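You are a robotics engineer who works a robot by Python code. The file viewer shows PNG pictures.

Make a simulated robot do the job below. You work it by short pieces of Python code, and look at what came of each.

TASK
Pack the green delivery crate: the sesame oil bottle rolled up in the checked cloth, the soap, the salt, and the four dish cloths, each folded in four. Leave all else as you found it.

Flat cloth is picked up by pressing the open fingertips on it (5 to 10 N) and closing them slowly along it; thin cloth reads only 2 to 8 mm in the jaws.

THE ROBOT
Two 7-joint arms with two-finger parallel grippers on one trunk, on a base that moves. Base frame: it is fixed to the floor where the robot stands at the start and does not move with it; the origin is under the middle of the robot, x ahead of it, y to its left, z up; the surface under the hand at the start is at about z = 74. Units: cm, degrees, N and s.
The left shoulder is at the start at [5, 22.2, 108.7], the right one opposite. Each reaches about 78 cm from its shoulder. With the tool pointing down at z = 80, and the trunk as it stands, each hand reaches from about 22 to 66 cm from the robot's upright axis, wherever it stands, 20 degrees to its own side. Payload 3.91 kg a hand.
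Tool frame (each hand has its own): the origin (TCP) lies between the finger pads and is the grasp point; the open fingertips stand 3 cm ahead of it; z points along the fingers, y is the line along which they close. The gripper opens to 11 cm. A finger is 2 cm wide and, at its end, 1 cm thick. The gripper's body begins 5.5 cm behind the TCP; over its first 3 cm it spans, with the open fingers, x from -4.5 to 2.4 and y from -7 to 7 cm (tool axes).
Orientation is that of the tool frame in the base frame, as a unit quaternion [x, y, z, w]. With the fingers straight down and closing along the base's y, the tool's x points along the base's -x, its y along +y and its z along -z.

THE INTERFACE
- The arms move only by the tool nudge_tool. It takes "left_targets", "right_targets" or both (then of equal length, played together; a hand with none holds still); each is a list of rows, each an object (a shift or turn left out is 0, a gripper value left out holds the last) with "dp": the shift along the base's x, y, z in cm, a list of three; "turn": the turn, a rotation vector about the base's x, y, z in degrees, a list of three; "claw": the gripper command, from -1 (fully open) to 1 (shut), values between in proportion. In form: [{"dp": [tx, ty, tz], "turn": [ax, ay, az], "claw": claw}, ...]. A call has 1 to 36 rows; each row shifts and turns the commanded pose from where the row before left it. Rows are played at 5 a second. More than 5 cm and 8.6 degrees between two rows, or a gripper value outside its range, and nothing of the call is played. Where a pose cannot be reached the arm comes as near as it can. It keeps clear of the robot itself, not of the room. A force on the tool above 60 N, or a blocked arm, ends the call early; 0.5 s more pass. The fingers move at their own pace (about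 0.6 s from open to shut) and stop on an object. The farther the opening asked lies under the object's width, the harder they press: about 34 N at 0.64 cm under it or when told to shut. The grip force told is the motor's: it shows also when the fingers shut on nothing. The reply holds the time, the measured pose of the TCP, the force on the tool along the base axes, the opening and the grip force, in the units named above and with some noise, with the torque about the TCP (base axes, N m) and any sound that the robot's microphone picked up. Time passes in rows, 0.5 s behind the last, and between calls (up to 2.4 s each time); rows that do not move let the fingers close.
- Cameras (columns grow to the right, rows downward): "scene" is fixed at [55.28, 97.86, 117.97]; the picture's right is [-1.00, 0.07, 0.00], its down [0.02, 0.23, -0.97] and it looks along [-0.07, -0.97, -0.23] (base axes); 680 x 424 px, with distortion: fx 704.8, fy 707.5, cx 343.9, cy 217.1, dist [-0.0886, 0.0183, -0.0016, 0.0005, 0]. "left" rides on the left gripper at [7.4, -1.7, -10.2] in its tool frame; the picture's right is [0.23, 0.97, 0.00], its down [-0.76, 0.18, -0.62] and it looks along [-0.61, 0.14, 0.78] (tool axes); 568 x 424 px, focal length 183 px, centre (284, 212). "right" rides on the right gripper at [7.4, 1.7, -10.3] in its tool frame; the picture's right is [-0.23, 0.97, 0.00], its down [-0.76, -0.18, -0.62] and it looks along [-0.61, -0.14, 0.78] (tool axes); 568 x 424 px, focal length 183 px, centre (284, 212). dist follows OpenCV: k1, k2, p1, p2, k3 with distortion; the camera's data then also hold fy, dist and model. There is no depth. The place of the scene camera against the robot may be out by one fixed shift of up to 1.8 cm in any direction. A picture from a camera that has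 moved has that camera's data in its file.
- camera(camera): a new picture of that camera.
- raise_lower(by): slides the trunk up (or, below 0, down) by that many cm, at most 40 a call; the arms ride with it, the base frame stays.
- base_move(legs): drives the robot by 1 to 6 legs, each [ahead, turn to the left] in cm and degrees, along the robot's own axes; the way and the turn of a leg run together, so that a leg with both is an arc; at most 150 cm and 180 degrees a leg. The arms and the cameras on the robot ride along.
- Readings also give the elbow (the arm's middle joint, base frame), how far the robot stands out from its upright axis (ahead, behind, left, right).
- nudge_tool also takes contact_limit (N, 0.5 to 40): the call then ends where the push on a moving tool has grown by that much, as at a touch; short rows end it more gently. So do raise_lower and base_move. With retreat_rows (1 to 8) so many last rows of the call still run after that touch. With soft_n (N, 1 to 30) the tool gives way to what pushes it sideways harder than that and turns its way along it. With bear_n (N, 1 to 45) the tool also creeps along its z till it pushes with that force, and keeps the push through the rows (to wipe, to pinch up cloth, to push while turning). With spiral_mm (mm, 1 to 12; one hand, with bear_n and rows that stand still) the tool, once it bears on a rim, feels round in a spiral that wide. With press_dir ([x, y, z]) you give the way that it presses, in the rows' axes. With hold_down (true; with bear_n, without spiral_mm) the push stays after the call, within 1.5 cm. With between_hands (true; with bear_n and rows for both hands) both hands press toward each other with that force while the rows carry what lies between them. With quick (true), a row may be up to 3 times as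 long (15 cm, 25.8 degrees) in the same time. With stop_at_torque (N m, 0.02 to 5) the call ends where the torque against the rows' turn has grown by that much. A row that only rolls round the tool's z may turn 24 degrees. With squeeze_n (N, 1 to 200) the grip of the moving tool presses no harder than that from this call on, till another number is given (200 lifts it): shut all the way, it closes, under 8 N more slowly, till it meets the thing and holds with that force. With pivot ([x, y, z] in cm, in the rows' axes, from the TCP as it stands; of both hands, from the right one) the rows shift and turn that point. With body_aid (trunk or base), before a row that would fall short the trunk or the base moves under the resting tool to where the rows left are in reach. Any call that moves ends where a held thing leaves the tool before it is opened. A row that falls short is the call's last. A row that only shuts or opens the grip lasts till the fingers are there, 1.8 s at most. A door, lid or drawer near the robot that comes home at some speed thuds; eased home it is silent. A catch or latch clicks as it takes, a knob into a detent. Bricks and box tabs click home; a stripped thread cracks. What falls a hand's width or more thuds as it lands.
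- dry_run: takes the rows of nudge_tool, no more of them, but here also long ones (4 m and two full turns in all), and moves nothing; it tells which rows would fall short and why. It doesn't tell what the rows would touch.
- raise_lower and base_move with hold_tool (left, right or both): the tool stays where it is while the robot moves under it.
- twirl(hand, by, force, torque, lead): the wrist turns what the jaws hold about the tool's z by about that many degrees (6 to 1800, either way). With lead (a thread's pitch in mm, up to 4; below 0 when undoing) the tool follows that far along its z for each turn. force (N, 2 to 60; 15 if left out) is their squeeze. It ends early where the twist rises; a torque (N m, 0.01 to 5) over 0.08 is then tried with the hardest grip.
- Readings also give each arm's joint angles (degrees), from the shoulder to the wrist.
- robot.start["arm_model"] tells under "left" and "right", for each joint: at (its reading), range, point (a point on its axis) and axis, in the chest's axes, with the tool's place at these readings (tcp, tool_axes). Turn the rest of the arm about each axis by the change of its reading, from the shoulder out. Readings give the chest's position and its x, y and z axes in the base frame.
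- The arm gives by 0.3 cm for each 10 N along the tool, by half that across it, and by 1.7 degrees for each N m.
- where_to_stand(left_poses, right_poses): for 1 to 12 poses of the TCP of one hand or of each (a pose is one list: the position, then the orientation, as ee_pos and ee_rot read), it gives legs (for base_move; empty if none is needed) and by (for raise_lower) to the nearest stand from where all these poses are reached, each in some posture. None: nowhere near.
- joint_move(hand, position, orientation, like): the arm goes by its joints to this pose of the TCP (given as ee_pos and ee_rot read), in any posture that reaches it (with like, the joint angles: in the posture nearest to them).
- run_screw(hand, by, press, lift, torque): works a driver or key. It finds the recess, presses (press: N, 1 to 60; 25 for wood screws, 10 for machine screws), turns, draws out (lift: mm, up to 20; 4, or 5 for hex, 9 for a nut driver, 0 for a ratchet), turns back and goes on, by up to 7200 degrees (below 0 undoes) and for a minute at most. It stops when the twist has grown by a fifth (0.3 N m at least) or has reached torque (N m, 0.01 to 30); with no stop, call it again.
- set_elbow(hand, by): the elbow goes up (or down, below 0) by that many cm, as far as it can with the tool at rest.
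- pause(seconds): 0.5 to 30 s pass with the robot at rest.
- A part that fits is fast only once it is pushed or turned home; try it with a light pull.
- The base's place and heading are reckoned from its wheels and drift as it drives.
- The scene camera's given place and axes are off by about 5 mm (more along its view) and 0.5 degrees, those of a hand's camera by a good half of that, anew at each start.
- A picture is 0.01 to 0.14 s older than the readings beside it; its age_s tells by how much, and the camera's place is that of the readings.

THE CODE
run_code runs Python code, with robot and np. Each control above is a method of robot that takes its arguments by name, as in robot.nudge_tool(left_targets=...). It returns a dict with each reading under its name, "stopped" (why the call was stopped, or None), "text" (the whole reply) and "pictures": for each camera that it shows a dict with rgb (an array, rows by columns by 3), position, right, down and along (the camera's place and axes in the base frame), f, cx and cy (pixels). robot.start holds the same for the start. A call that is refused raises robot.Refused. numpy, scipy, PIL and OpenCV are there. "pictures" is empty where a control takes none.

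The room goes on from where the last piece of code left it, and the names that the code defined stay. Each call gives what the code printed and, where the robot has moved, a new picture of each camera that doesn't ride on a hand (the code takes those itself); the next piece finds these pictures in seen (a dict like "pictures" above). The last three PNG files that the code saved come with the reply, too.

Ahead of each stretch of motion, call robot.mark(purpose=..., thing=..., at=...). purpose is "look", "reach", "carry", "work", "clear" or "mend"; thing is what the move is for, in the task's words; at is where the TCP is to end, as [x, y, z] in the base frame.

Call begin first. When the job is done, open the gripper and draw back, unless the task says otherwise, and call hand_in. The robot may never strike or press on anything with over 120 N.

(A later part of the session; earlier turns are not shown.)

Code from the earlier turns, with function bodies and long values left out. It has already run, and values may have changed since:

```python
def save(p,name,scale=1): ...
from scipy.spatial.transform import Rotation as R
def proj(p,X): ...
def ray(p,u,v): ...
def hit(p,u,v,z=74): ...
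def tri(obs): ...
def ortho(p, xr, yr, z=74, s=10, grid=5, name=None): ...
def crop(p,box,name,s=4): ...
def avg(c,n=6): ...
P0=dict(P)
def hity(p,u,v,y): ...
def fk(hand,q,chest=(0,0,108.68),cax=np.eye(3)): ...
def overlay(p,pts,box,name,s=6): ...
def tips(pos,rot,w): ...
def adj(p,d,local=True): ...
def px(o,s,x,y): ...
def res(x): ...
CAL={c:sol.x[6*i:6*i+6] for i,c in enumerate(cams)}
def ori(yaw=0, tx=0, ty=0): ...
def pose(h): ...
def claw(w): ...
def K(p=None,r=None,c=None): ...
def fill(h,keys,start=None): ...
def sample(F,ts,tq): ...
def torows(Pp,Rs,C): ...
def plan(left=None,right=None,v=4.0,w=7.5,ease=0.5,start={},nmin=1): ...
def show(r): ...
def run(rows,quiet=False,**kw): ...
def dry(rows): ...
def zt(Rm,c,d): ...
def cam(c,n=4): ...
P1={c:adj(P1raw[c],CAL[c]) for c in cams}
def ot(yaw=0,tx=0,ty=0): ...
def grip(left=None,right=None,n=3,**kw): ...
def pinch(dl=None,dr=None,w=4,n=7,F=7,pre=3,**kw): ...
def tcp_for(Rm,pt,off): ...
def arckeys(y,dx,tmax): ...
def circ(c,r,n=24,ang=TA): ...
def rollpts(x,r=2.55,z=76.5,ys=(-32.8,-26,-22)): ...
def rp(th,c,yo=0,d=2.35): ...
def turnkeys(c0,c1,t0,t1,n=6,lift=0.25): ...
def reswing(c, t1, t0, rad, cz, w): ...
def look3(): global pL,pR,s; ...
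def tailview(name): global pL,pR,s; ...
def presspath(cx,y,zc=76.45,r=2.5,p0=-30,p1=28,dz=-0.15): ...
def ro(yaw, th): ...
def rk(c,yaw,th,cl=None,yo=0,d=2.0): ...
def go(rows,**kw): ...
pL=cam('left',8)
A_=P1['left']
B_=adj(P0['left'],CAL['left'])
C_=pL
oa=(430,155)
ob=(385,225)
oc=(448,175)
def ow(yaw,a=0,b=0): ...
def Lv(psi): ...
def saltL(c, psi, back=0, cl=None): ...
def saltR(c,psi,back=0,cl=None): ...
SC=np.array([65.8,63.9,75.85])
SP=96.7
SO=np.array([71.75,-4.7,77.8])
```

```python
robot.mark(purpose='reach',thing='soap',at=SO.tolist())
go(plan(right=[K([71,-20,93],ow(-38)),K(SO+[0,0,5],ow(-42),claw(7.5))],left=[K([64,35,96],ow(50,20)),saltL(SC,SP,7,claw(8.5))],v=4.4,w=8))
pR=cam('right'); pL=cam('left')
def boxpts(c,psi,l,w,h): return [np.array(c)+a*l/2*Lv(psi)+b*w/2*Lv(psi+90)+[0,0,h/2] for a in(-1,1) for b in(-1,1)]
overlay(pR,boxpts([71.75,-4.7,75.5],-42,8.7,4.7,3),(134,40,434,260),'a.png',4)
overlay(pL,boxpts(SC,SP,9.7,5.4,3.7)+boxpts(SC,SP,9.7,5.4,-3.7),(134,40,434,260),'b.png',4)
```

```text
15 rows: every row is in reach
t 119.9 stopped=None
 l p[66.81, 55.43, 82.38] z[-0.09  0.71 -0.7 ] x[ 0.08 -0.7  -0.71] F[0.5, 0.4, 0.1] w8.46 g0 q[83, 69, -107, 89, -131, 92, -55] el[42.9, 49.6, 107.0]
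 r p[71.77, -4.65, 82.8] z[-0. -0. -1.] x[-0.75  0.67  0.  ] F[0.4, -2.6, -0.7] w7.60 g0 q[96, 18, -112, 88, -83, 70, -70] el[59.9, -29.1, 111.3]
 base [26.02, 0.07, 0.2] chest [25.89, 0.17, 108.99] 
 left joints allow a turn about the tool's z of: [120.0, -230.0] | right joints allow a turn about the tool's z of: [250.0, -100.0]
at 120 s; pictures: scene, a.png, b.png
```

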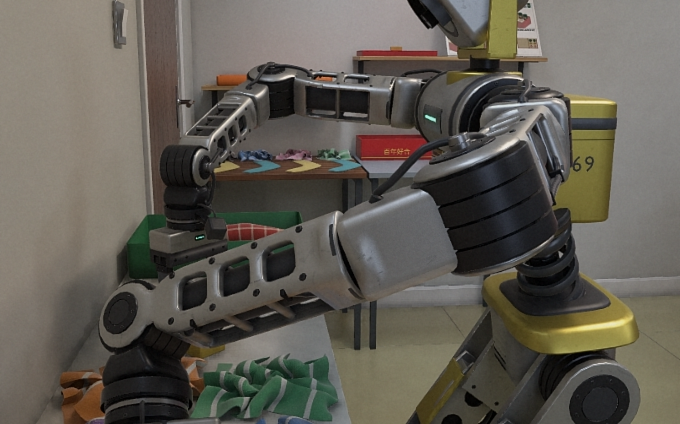

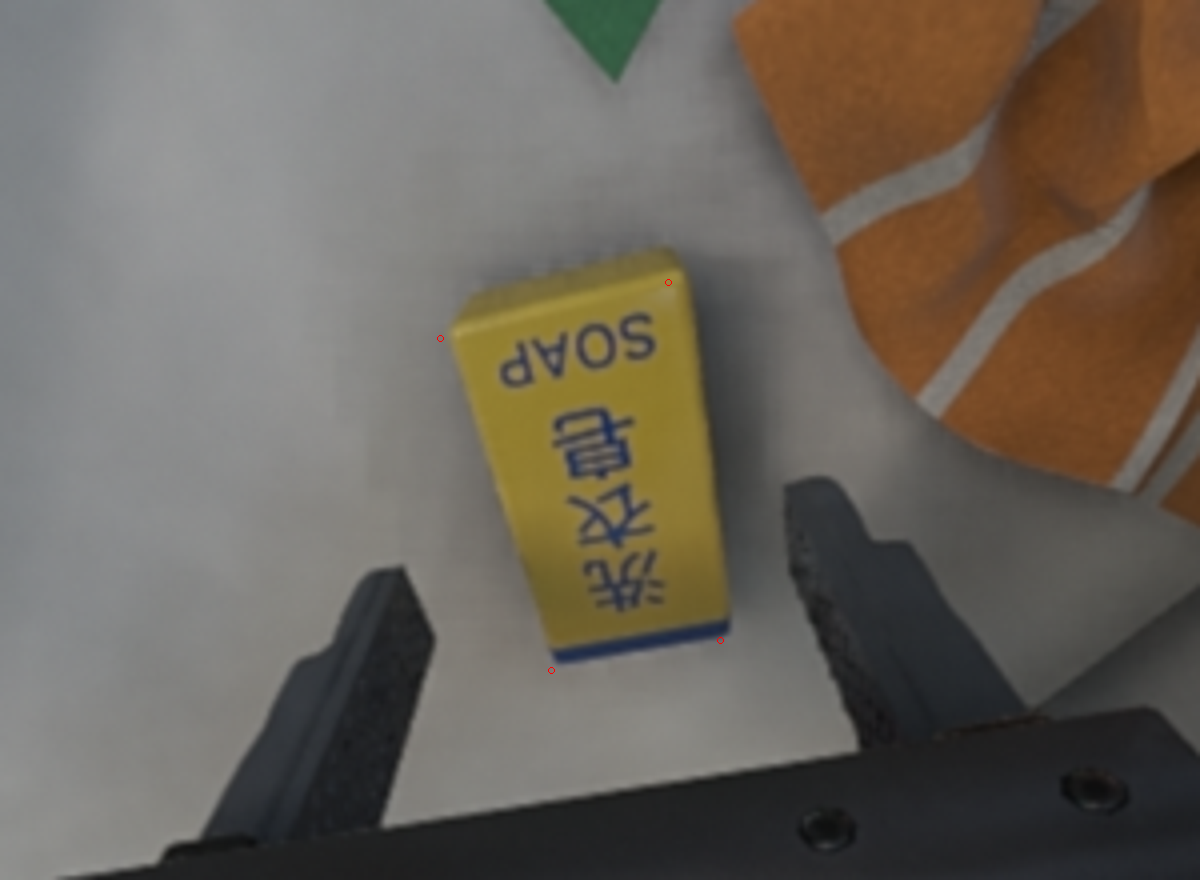

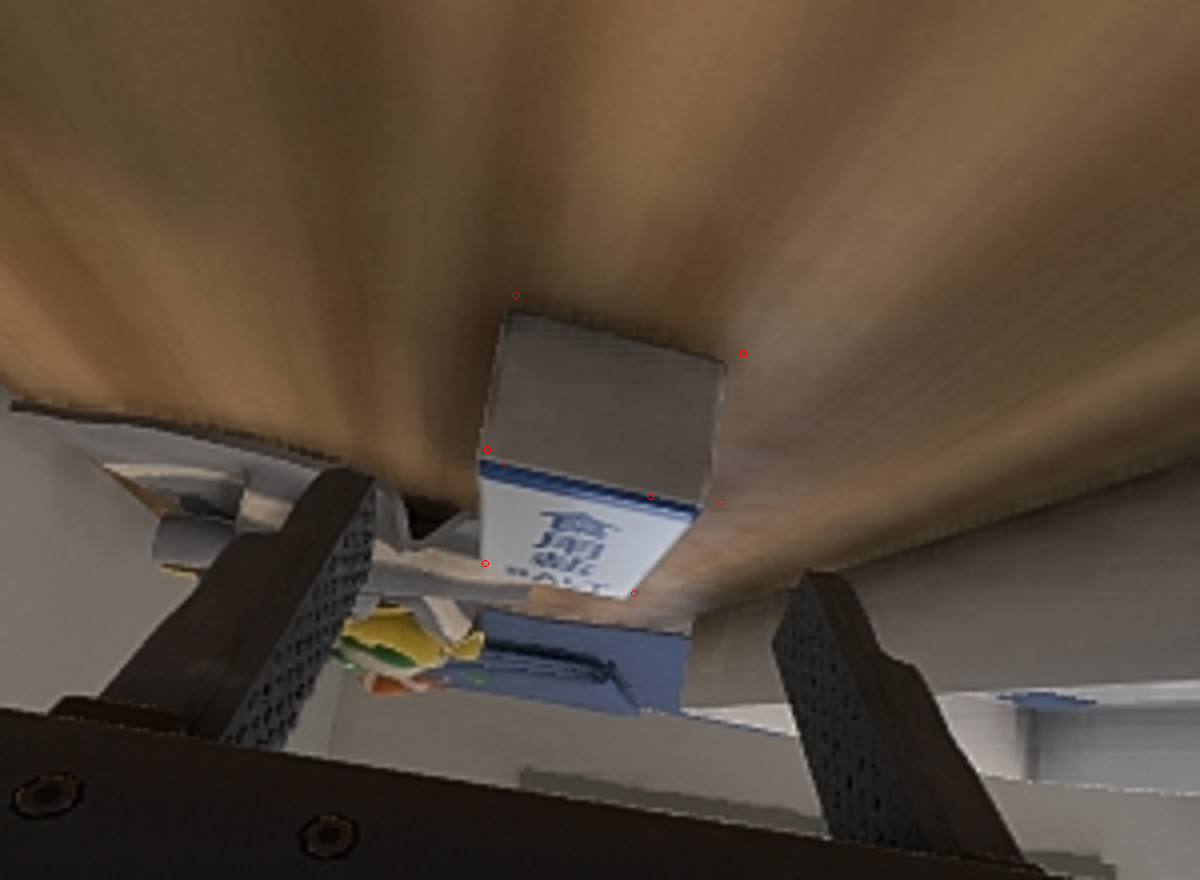

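```python
o=(134,40)
cs=[hit(pL,*px(o,4,*uv),74) for uv in [(510,311),(726,364)]]; print(np.round(cs,2))
cs2=[hit(pL,*px(o,4,*uv),77.7) for uv in [(478,458),(703,508),(630,598)]]; print(np.round(cs2,2))
so=[hit(pR,*px(o,4,*uv),77) for uv in [(450,330),(686,266),(731,632),(555,666)]]; print(np.round(so,2),np.mean(so,0))
SO[:2]=np.mean(so,0)[:2]
SC[:2]=(np.mean(cs,0)+4.65*Lv(SP))[:2]; print(SC)
go(plan(right=[K(SO)],left=[saltL(SC,SP)],v=1.8))
r=run({'right':[{'claw':claw(6)},{'claw':claw(5)},{'claw':1}],'left':[{'claw':claw(6.8)},{'claw':claw(5.7)},{'claw':1}]})
pL=cam('left'); overlay(pL,boxpts(SC,SP,9.3,5.1,3.7),(134,40,434,300),'b.png',3)
```

```text
[[69.1  60.06 74.  ]
 [63.84 59.38 74.  ]]
[[69.19 59.99 77.7 ]
 [63.87 59.37 77.7 ]
 [62.49 69.14 77.7 ]]
[[67.02 -3.28 77.  ]
 [70.19  0.38 77.  ]
 [76.6  -5.49 77.  ]
 [73.41 -9.15 77.  ]] [71.80312016 -4.38788557 77.        ]
[65.92715044 64.34169552 75.85      ]
6 rows: every row is in reach
t 121.5 stopped=None
 l p[66.34, 60.67, 77.44] z[-0.08  0.7  -0.71] x[ 0.08 -0.71 -0.7 ] F[-0.1, 0.7, 0.7] w8.46 g0 q[77, 68, -108, 77, -132, 79, -58] el[43.1, 49.4, 105.5]
 r p[71.87, -4.41, 77.81] z[-0. -0. -1.] x[-0.75  0.66  0.  ] F[1.0, 0.8, -0.2] w7.60 g0 q[90, 16, -114, 84, -87, 66, -70] el[60.2, -28.1, 108.4]
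 base [26.02, 0.07, 0.2] chest [25.9, 0.17, 108.99] 
 left joints allow a turn about the tool's z of: [120.0, -240.0] | right joints allow a turn about the tool's z of: [240.0, -100.0]
t 123.0 stopped=None
 l p[66.32, 60.72, 77.44] z[-0.08  0.7  -0.71] x[ 0.08 -0.7  -0.7 ] F[0.0, 0.4, 0.3] w5.47 g34 q[77, 68, -108, 77, -132, 79, -58] el[43.0, 49.4, 105.5]
 r p[71.87, -4.44, 77.8] z[-0. -0. -1.] x[-0.74  0.67  0.  ] F[1.3, -2.0, -0.7] w4.93 g33 q[90, 16, -114, 84, -87, 66, -70] el[60.2, -28.1, 108.4]
 base [26.02, 0.07, 0.2] chest [25.9, 0.17, 108.99] 
 left joints allow a turn about the tool's z of: [120.0, -240.0] | right joints allow a turn about the tool's z of: [240.0, -100.0]
at 123 s; pictures: scene, b.png
```

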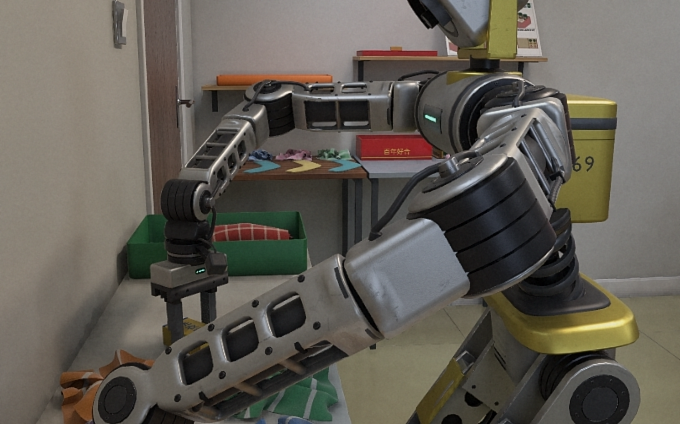

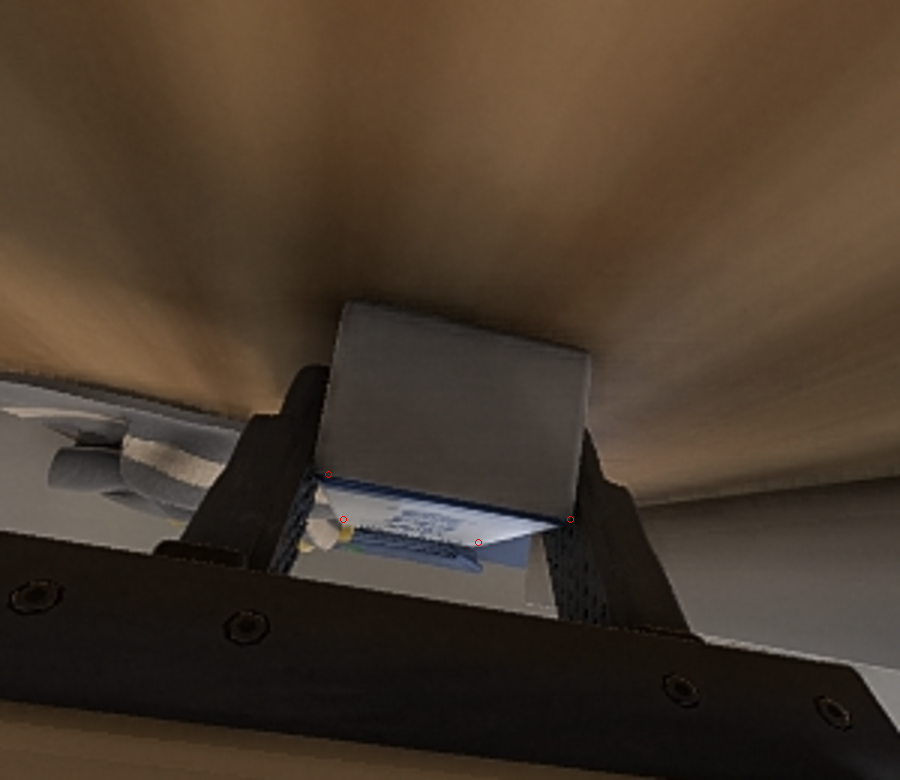

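```python
H=np.array([68,-10,84.]); HP=-50
robot.mark(purpose='carry',thing='soap',at=[59.7,-52.9,78.2])
os_=ow(-177.6)
go(plan(right=[K(SO+[0,-1,4],ow(-46)),K([68,-18,88.5],ow(-80)),K([62,-42,89.5],ow(-150)),K([59.9,-52.5,85],os_),K([59.7,-52.9,78.7],os_)],
        left=[saltL(SC+[0.3,-1.5,3.5],SP),saltL([72,52,86],80),saltL([77,26,87.5],20),saltL([73,0,85.5],-30),saltL(H,HP)],v=[2.5,4.4,4.4,4.4,3],w=8))
pR=cam('right'); pL=cam('left')
save(pR,'a.png',2); overlay(pL,boxpts(H,HP,9.3,5.1,3.7),(134,40,434,300),'b.png',3)
```

```text
28 rows: every row is in reach
t 129.2 stopped=None
 l p[65.63, -7.23, 85.56] z[ 0.45 -0.54 -0.71] x[-0.46  0.55 -0.7 ] F[0.0, -0.9, -2.9] w5.47 g34 q[88, 19, -108, 117, -144, 50, -110] el[59.4, 30.6, 107.4]
 r p[59.65, -52.96, 78.65] z[-0. -0. -1.] x[ 1.    0.04 -0.  ] F[1.2, -1.0, -2.0] w4.93 g33 q[105, 90, -127, 92, -91, 68, -1] el[32.8, -51.8, 108.3]
 base [26.02, 0.07, 0.2] chest [25.92, 0.16, 109.06] 
 left joints allow a turn about the tool's z of: [110.0, -350.0] | right joints allow a turn about the tool's z of: [170.0, -170.0]
at 129 s; pictures: scene, a.png, b.png
```

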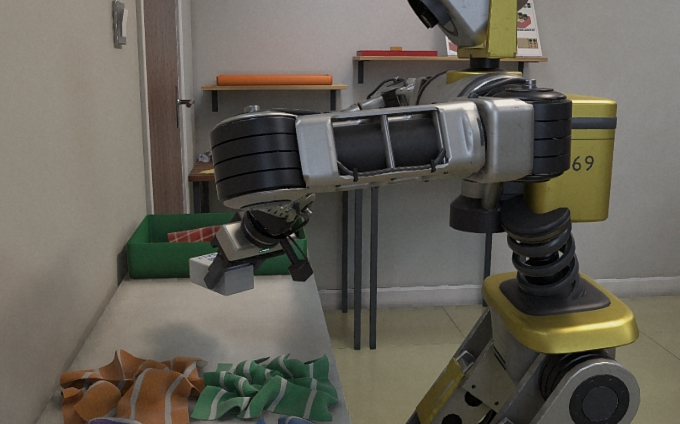

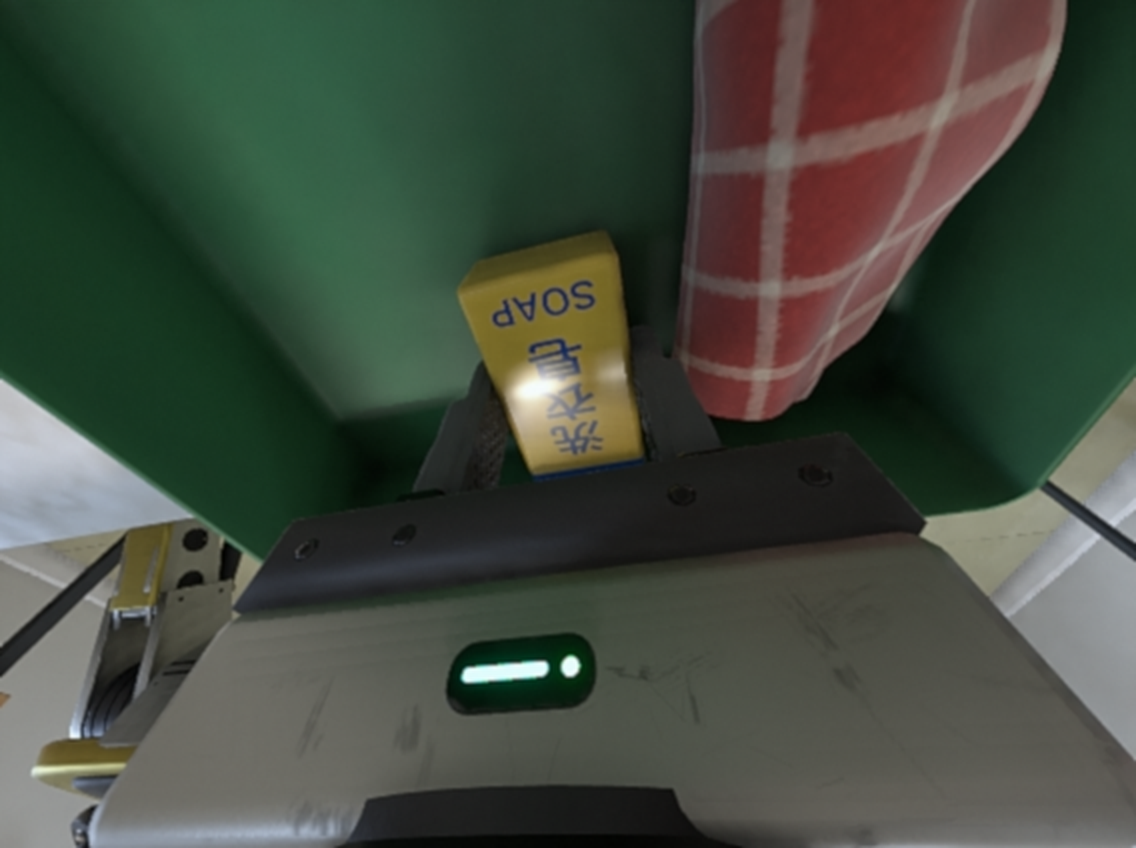

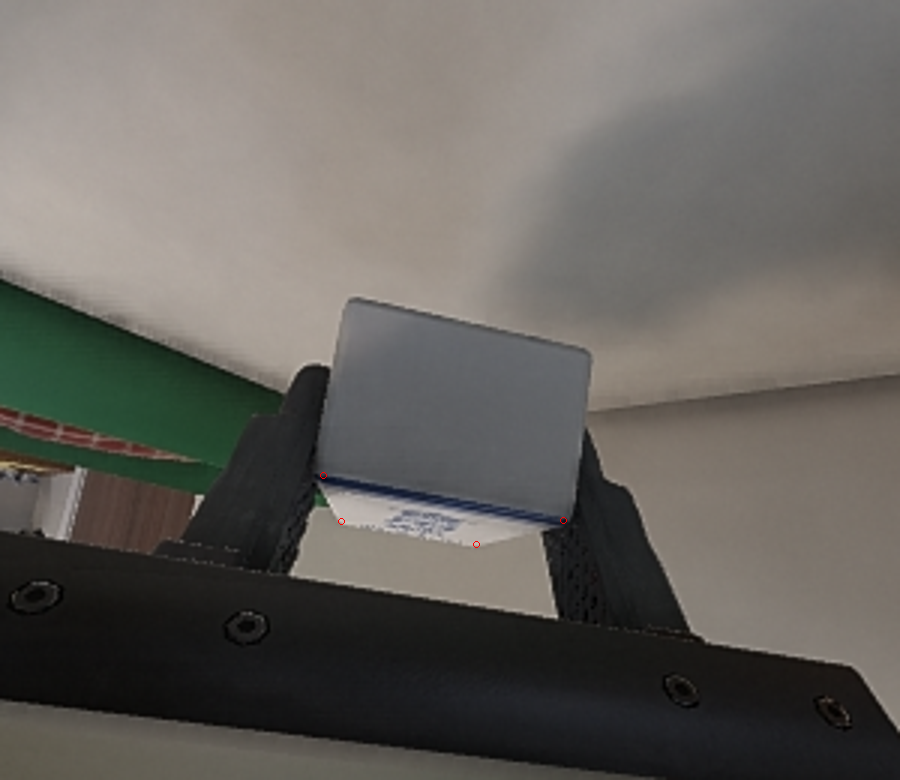

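```python
r=run({'right':[{'dp':[0,0,-0.22]}]*4},contact_limit=5,quiet=True); print(r['right_ee_pos'],r['right_contact_force'])
pr,rr=pose('right')
robot.mark(purpose='clear',thing='soap',at=(pr+[0,0,8]).tolist())
run({'right':[{'claw':claw(5.4),'dp':[0,0.1,0]},{'claw':claw(5.9),'dp':[0,0.1,0]}]},quiet=True)
pr,rr=pose('right')
robot.mark(purpose='reach',thing='salt',at=saltR(H,HP)[0].tolist())
go(plan(right=[K(pr+[0.2,0.2,5]),K([63,-45,91],ow(-155),claw(6.5)),K([71,-25,95],ow(-80,-12),claw(8)),saltR(H,HP,6,claw(8.2))],v=[2.5,4,4.4,4],w=8))
pR=cam('right'); s=cam('scene')
overlay(pR,boxpts(H,HP,9.7,5.5,3.7),(134,40,434,300),'a.png',4); overlay(s,boxpts(H,HP,9.7,5.5,3.7),(130,180,330,320),'b.png',5)
```

```text
t 130.5 stopped=stopped in row 4 (right hand): the force on the tool changed by as much as was asked; the commanded pose now lies on the row's line, as far along as the tool got
 l p[65.65, -7.21, 85.57] z[ 0.45 -0.54 -0.71] x[-0.46  0.55 -0.7 ] F[0.2, -0.8, -2.5] w5.47 g33 q[88, 19, -108, 117, -144, 50, -110] el[59.4, 30.6, 107.4]
 r p[59.68, -52.99, 78.24] z[-0. -0. -1.] x[ 1.    0.04 -0.  ] F[0.4, -0.3, -0.9] w4.93 g33 q[105, 90, -127, 91, -91, 68, -1] el[33.0, -51.8, 108.3]
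 base [26.02, 0.07, 0.2] chest [25.92, 0.16, 109.06] 
 right joints allow a turn about the tool's z of: [170.0, -170.0] | stopped in row 4 (right hand): the force on the tool changed by as much as was asked; the commanded pose now lies on the row's line, as far along as the tool got
[59.68, -52.99, 78.24] [0.4, -0.3, -0.9]
23 rows: every row is in reach
t 136.1 stopped=None
 l p[65.64, -7.22, 85.58] z[ 0.45 -0.54 -0.71] x[-0.46  0.55 -0.7 ] F[0.3, -1.1, -2.6] w5.47 g34 q[88, 19, -108, 117, -144, 50, -110] el[59.4, 30.6, 107.5]
 r p[71.04, -13.64, 91.61] z[-0.2   0.24 -0.95] x[-0.61  0.73  0.31] F[0.0, -1.5, -1.1] w8.21 g0 q[98, 39, -100, 91, -66, 82, -81] el[55.2, -39.2, 112.0]
 base [26.02, 0.07, 0.2] chest [25.91, 0.17, 109.05] 
 right joints allow a turn about the tool's z of: [270.0, -90.0]
at 136 s; pictures: scene, a.png, b.png
```

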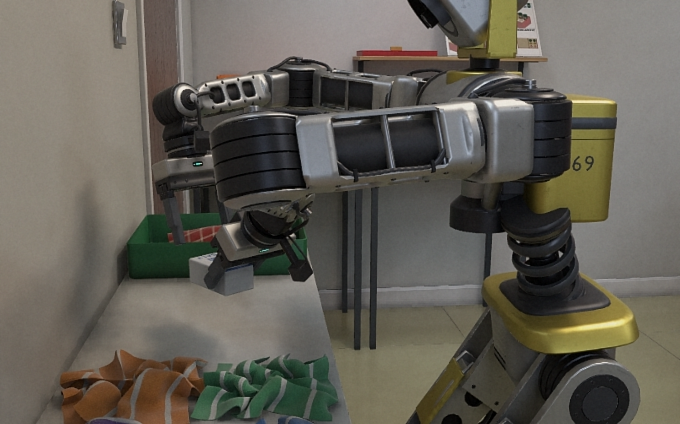

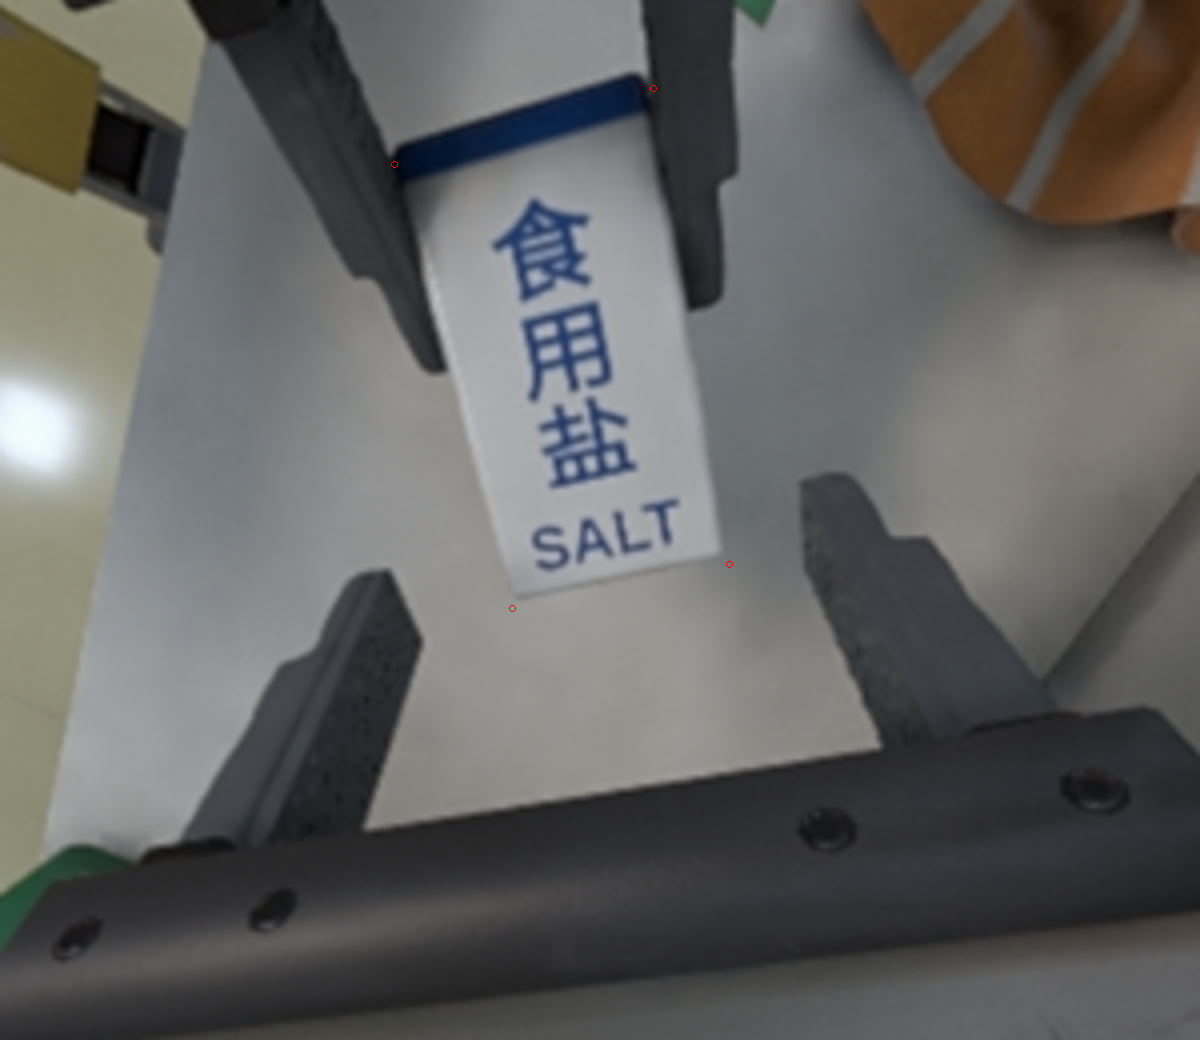

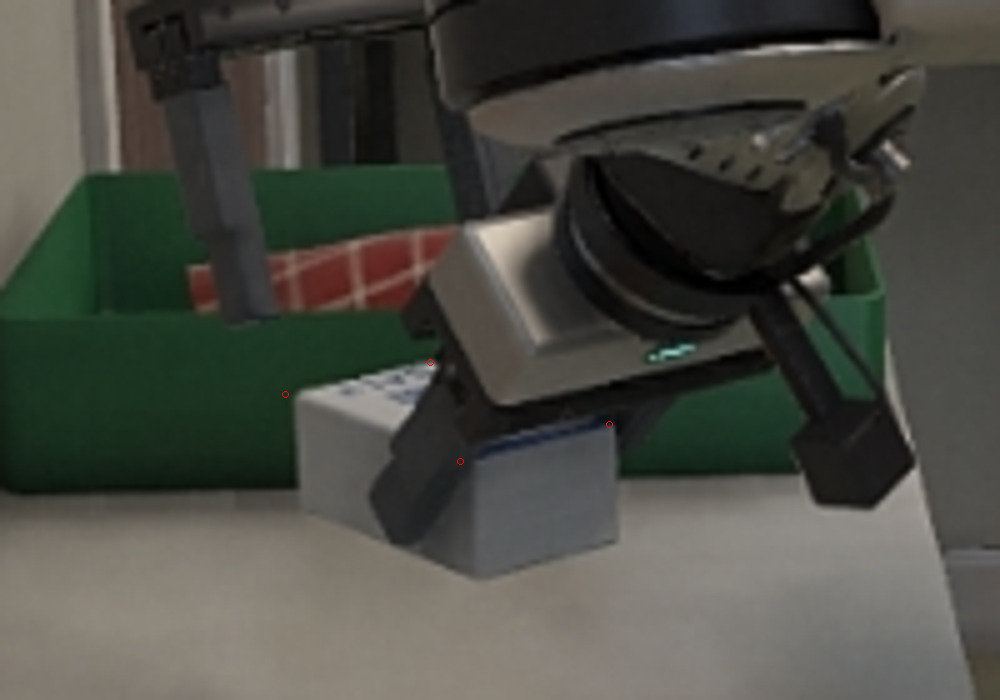

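```python
H=H-0.3*Lv(HP)
go(plan(right=[saltR(H,HP)],v=1.8))
r=run({'right':[{'claw':claw(6.8)},{'claw':claw(5.8)},{'claw':1}]})
assert 5.1<r['right_grip_width']<5.8
robot.mark(purpose='clear',thing='salt',at=saltL(H,HP,6)[0].tolist())
r=run({'left':[{'claw':claw(6)},{'claw':claw(7.2)}]})
pR=cam('right'); overlay(pR,boxpts(H,HP,9.7,5.5,3.7),(134,0,434,300),'a.png',3)
```

```text
5 rows: every row is in reach
t 137.6 stopped=None
 l p[65.64, -7.21, 85.61] z[ 0.45 -0.54 -0.71] x[-0.46  0.55 -0.7 ] F[0.8, -1.8, -2.6] w5.47 g34 q[88, 19, -108, 117, -144, 50, -110] el[59.4, 30.6, 107.5]
 r p[69.69, -11.97, 85.92] z[-0.19  0.24 -0.95] x[-0.62  0.73  0.31] F[0.0, -1.8, 0.6] w8.21 g0 q[93, 38, -104, 94, -71, 74, -79] el[55.8, -38.6, 109.9]
 base [26.02, 0.07, 0.2] chest [25.89, 0.17, 109.17] 
 right joints allow a turn about the tool's z of: [270.0, -90.0]
t 139.0 stopped=None
 l p[65.61, -7.21, 85.57] z[ 0.45 -0.54 -0.71] x[-0.46  0.55 -0.7 ] F[-0.3, -1.7, -2.9] w5.47 g34 q[88, 19, -108, 117, -144, 50, -110] el[59.4, 30.6, 107.5]
 r p[69.7, -11.98, 85.88] z[-0.19  0.24 -0.95] x[-0.61  0.73  0.31] F[1.0, -1.2, 0.7] w5.47 g34 q[93, 38, -104, 94, -71, 74, -79] el[55.8, -38.7, 109.9]
 base [26.02, 0.07, 0.2] chest [25.91, 0.17, 109.16] 
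 right joints allow a turn about the tool's z of: [270.0, -90.0]
t 140.2 stopped=None
 l p[65.69, -7.23, 85.6] z[ 0.45 -0.54 -0.71] x[-0.46  0.55 -0.7 ] F[0.6, -1.6, -0.4] w7.16 g0 q[88, 19, -108, 116, -144, 50, -110] el[59.4, 30.6, 107.5]
 r p[69.66, -11.99, 85.78] z[-0.19  0.24 -0.95] x[-0.62  0.73  0.31] F[0.1, -1.4, 0.9] w5.47 g34 q[93, 38, -104, 94, -71, 73, -79] el[55.8, -38.6, 109.8]
 base [26.02, 0.07, 0.2] chest [25.91, 0.17, 109.16] 
 left joints allow a turn about the tool's z of: [110.0, -350.0]
at 140 s; pictures: scene, a.png
```

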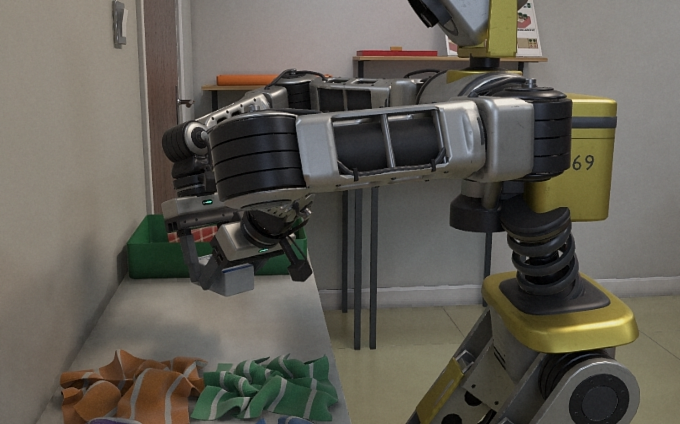

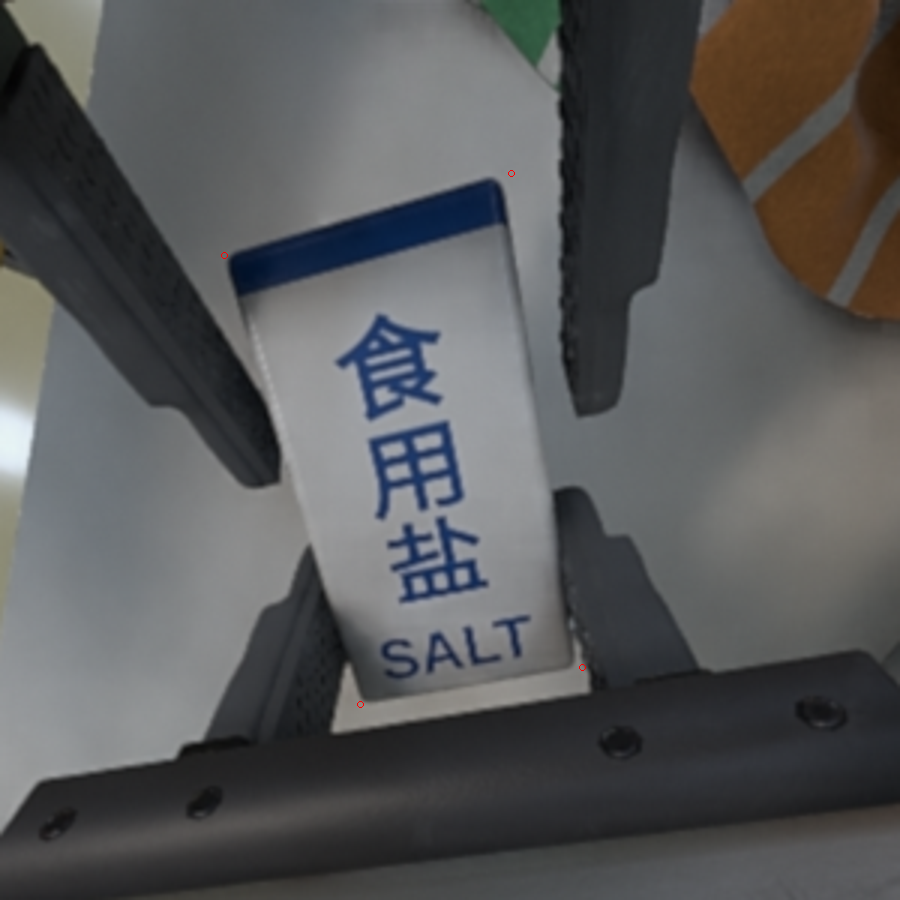

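```python
SD=np.array([60.15,-45.7,76.3])
robot.mark(purpose='carry',thing='salt',at=saltR(SD,2.4)[0].tolist())
go(plan(right=[saltR(H+2.0*Lv(HP)+[0,0,0.5],HP),saltR([66,-27,87.5],-28),saltR([61.5,-43,86.5],-3),saltR(SD+[0,0,5],2.4)],
        left=[saltL(H,HP,5),K([63,4,94],ow(5,15),claw(5)),K([57,16,92],ow(75,-5),claw(3.5)),K([55,19,88],ow(90,-10),claw(3))],v=[2,4.4,4.4,3],w=8))
pR=cam('right'); pL=cam('left')
overlay(pR,boxpts(SD,2.4,9.5,5.5,-3.7)+[np.array([x,-40.55+0.05*(x-54),81.3]) for x in range(55,72,2)],(0,0,568,330),'a.png',2)
save(pL,'b.png',2)
```

```text
28 rows: every row is in reach
t 146.3 stopped=None
 l p[54.97, 19.05, 88.0] z[ 0.   -0.17 -0.98] x[-0.   -0.98  0.17] F[0.7, -0.9, -0.5] w3.13 g0 q[94, 66, -101, 139, -91, 75, -19] el[44.3, 49.0, 109.7]
 r p[63.03, -45.63, 83.28] z[-0.31 -0.01 -0.95] x[-0.95 -0.04  0.31] F[-0.4, -0.9, -2.1] w5.47 g34 q[92, 73, -107, 87, -85, 93, -169] el[41.5, -49.9, 108.9]
 base [26.02, 0.07, 0.2] chest [25.9, 0.16, 109.14] 
 left joints allow a turn about the tool's z of: [150.0, -190.0] | right joints allow a turn about the tool's z of: [340.0, 0.0]
at 146 s; pictures: scene, a.png, b.png
```

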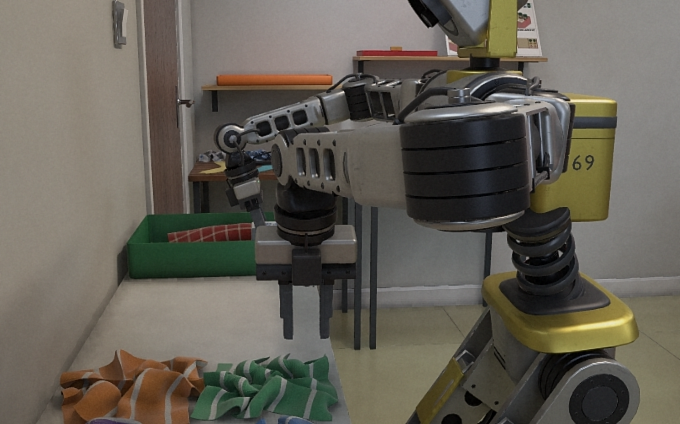

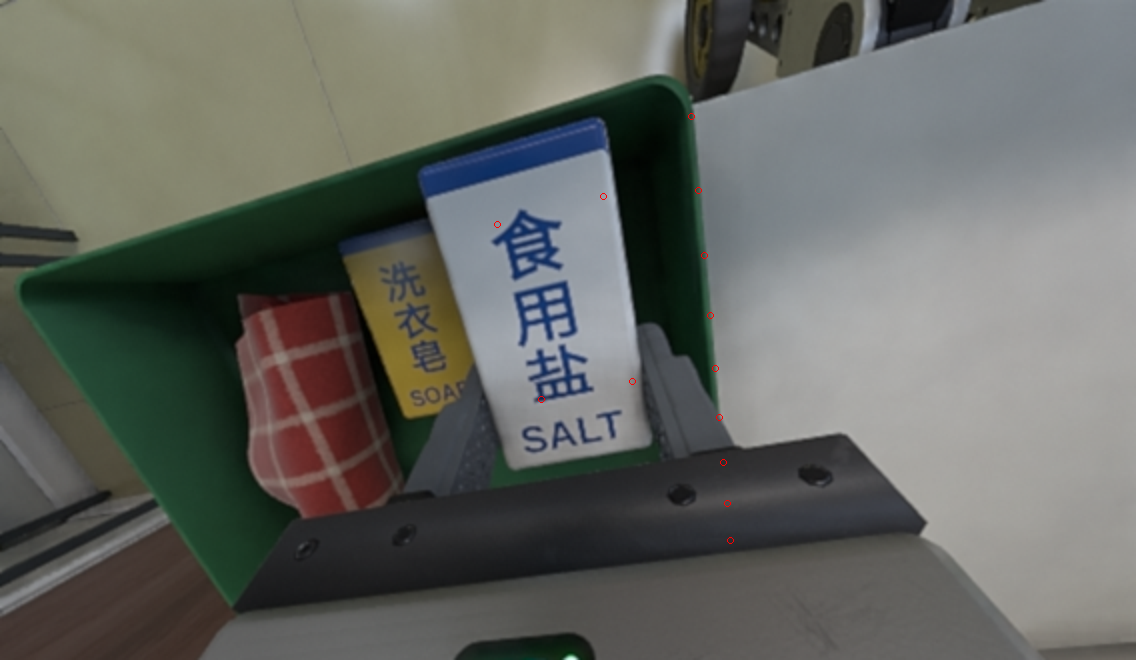

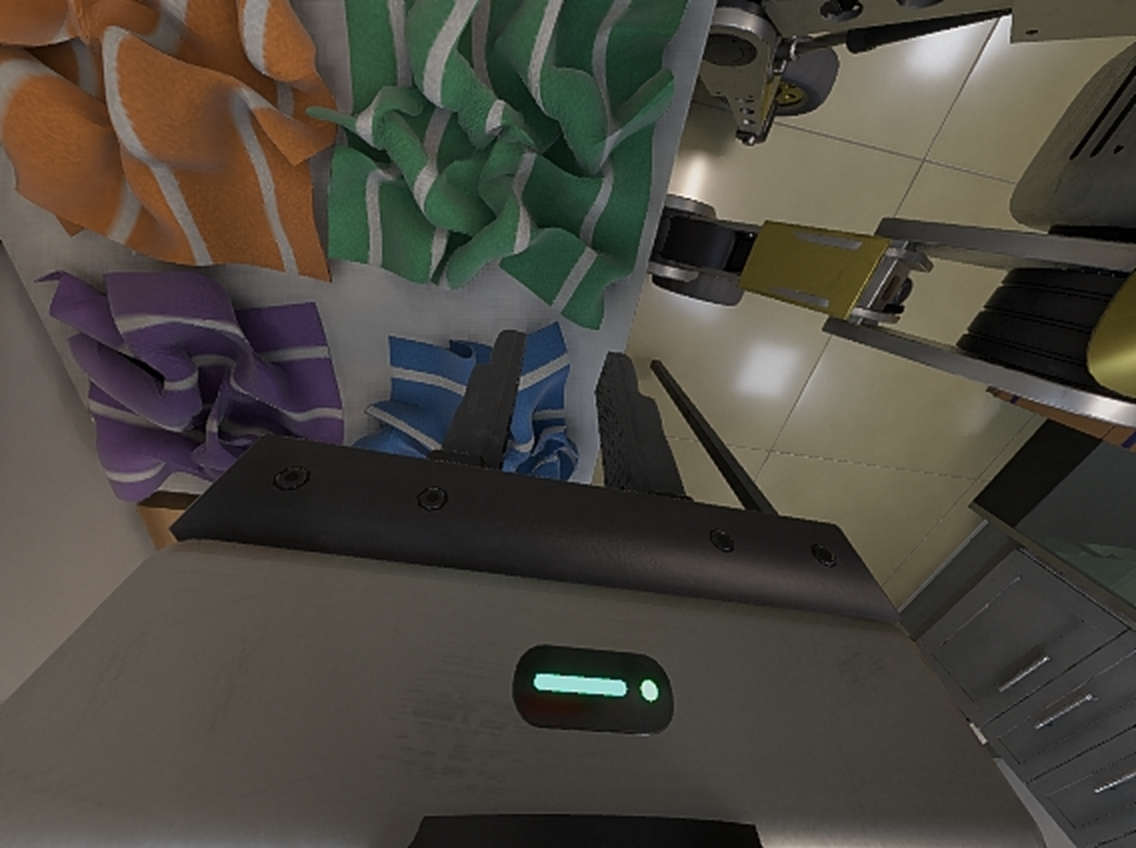

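```python
go(plan(right=[saltR(SD+[0,0,0.55],2.4)],v=1.6),quiet=True)
r=run({'right':[{'dp':[0,0,-0.22]}]*5},contact_limit=5)
pr,rr=pose('right')
robot.mark(purpose='clear',thing='salt',at=(pr+[2,0,8]).tolist())
run({'right':[{'claw':claw(5.8)},{'claw':claw(6.2)}]},quiet=True)
pr,rr=pose('right')
go(plan(right=[K(pr+[0.8,0,4.5]),K([65,-43,91],ow(-15,-8))],v=[2,3.5]))
pR=cam('right'); save(pR,'a.png',2); ortho(pR,(48,94),(-72,-34),z=77.5,s=20,name='b.png')
pL=cam('left'); ortho(pL,(46,90),(0,42),z=74.4,s=24,name='c.png')
```

```text
4 rows: every row is in reach
t 148.9 stopped=stopped in row 5 (right hand): the force on the tool changed by as much as was asked; the commanded pose now lies on the row's line, as far along as the tool got
 l p[54.99, 19.0, 88.0] z[-0.   -0.18 -0.98] x[-0.   -0.98  0.18] F[1.4, -0.4, -0.4] w3.13 g0 q[94, 66, -101, 139, -91, 75, -19] el[44.4, 49.0, 109.7]
 r p[63.12, -45.55, 78.27] z[-0.3  -0.02 -0.95] x[-0.95 -0.04  0.3 ] F[-0.2, 0.3, -0.9] w5.47 g34 q[85, 71, -109, 84, -86, 84, -170] el[42.6, -49.5, 107.6]
 base [26.02, 0.07, 0.2] chest [25.91, 0.17, 109.14] 
 right joints allow a turn about the tool's z of: [340.0, 0.0] | stopped in row 5 (right hand): the force on the tool changed by as much as was asked; the commanded pose now lies on the row's line, as far along as the tool got
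7 rows: every row is in reach
t 151.5 stopped=None
 l p[54.98, 19.0, 88.01] z[-0.   -0.18 -0.98] x[-0.   -0.98  0.18] F[1.6, -0.2, -0.3] w3.13 g0 q[94, 66, -101, 139, -91, 75, -19] el[44.4, 49.0, 109.7]
 r p[64.91, -42.95, 91.05] z[-0.14  0.04 -0.99] x[-0.96  0.26  0.14] F[0.3, 0.7, 0.6] w6.19 g0 q[98, 78, -98, 95, -84, 96, -147] el[39.5, -50.6, 110.0]
 base [26.02, 0.07, 0.2] chest [25.89, 0.18, 109.14] 
 right joints allow a turn about the tool's z of: [320.0, -20.0]
at 152 s; pictures: scene, a.png, b.png, c.png
```

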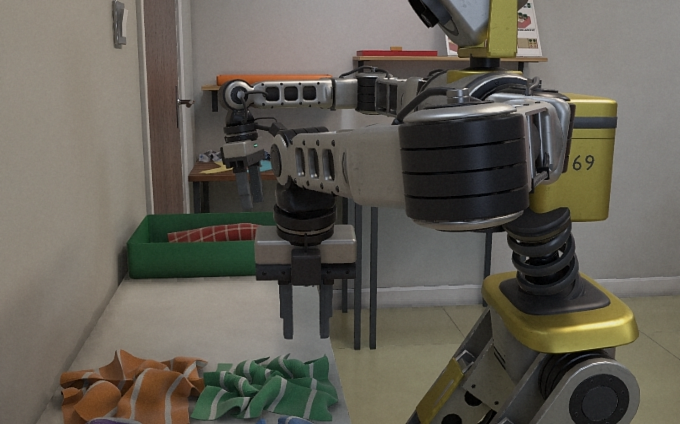

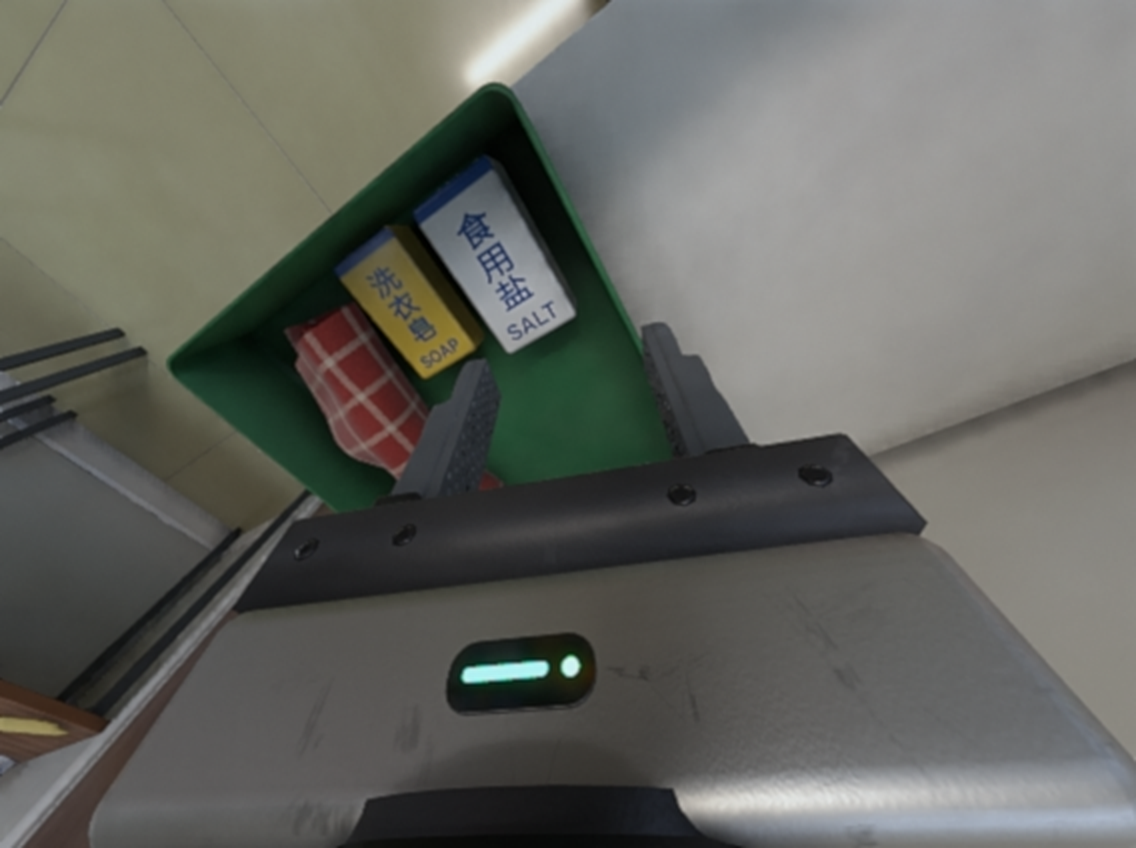

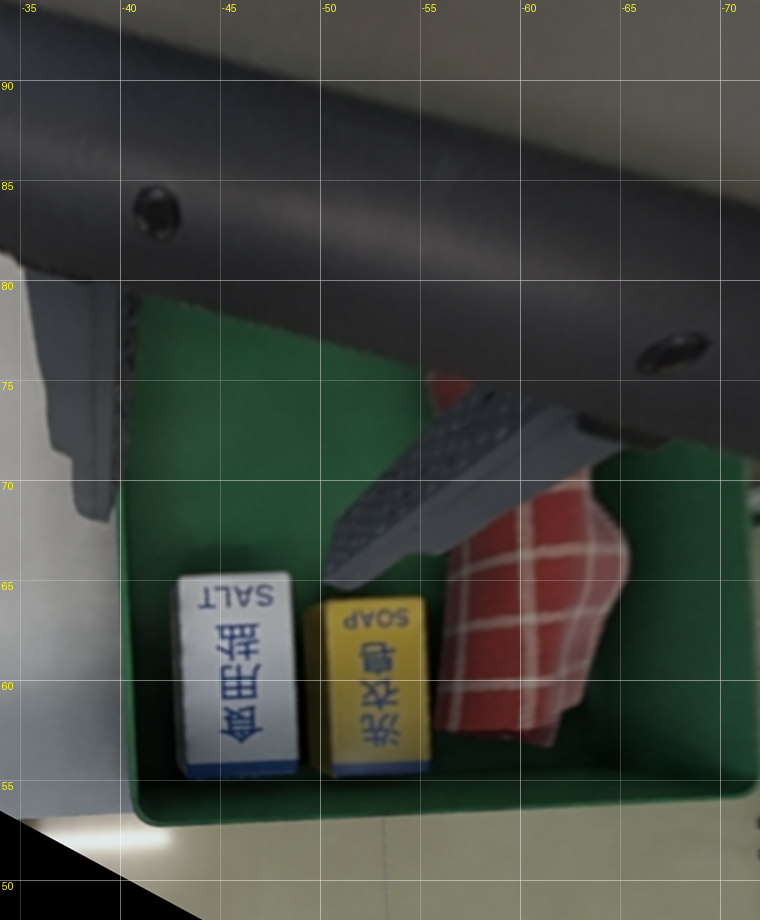

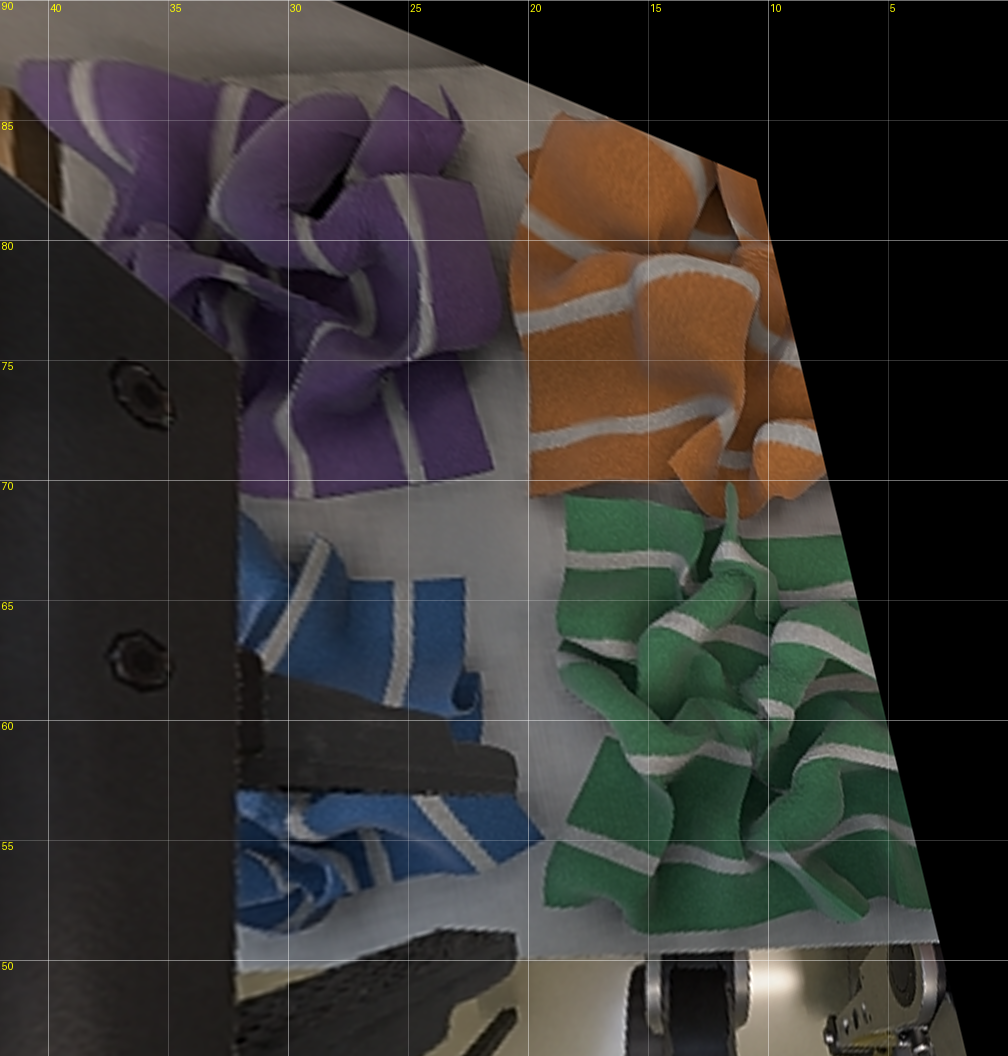

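```python
def tk(pt,yaw,lean=0,cl=None):
    # fingertip centre at pt[:2], its lowest edge at pt[2]; lean>0: wrist leans away from the camera side
    o=ow(yaw,-lean); p=np.array(pt,float)+[0,0,abs(np.sin(np.radians(lean)))]
    return K(tcp_for(o,p,[0,0,3]),o,cl)
for ln in (4,8,12,16):
    print(ln); dry(plan(right=[K([58,-18,90],ow(-70,-8)),tk([53.2,3.6,80],-84,ln),tk([53.2,3.6,74.1],-84,ln)],left=[K(),tk([53.3,17.8,80],76,ln),tk([53.3,17.8,74.1],76,ln)]))
```

```text
4
18 rows: every row is in reach
8
18 rows: every row is in reach
12
18 rows: every row is in reach
16
18 rows: every row is in reach
at 152 s; pictures: scene
```

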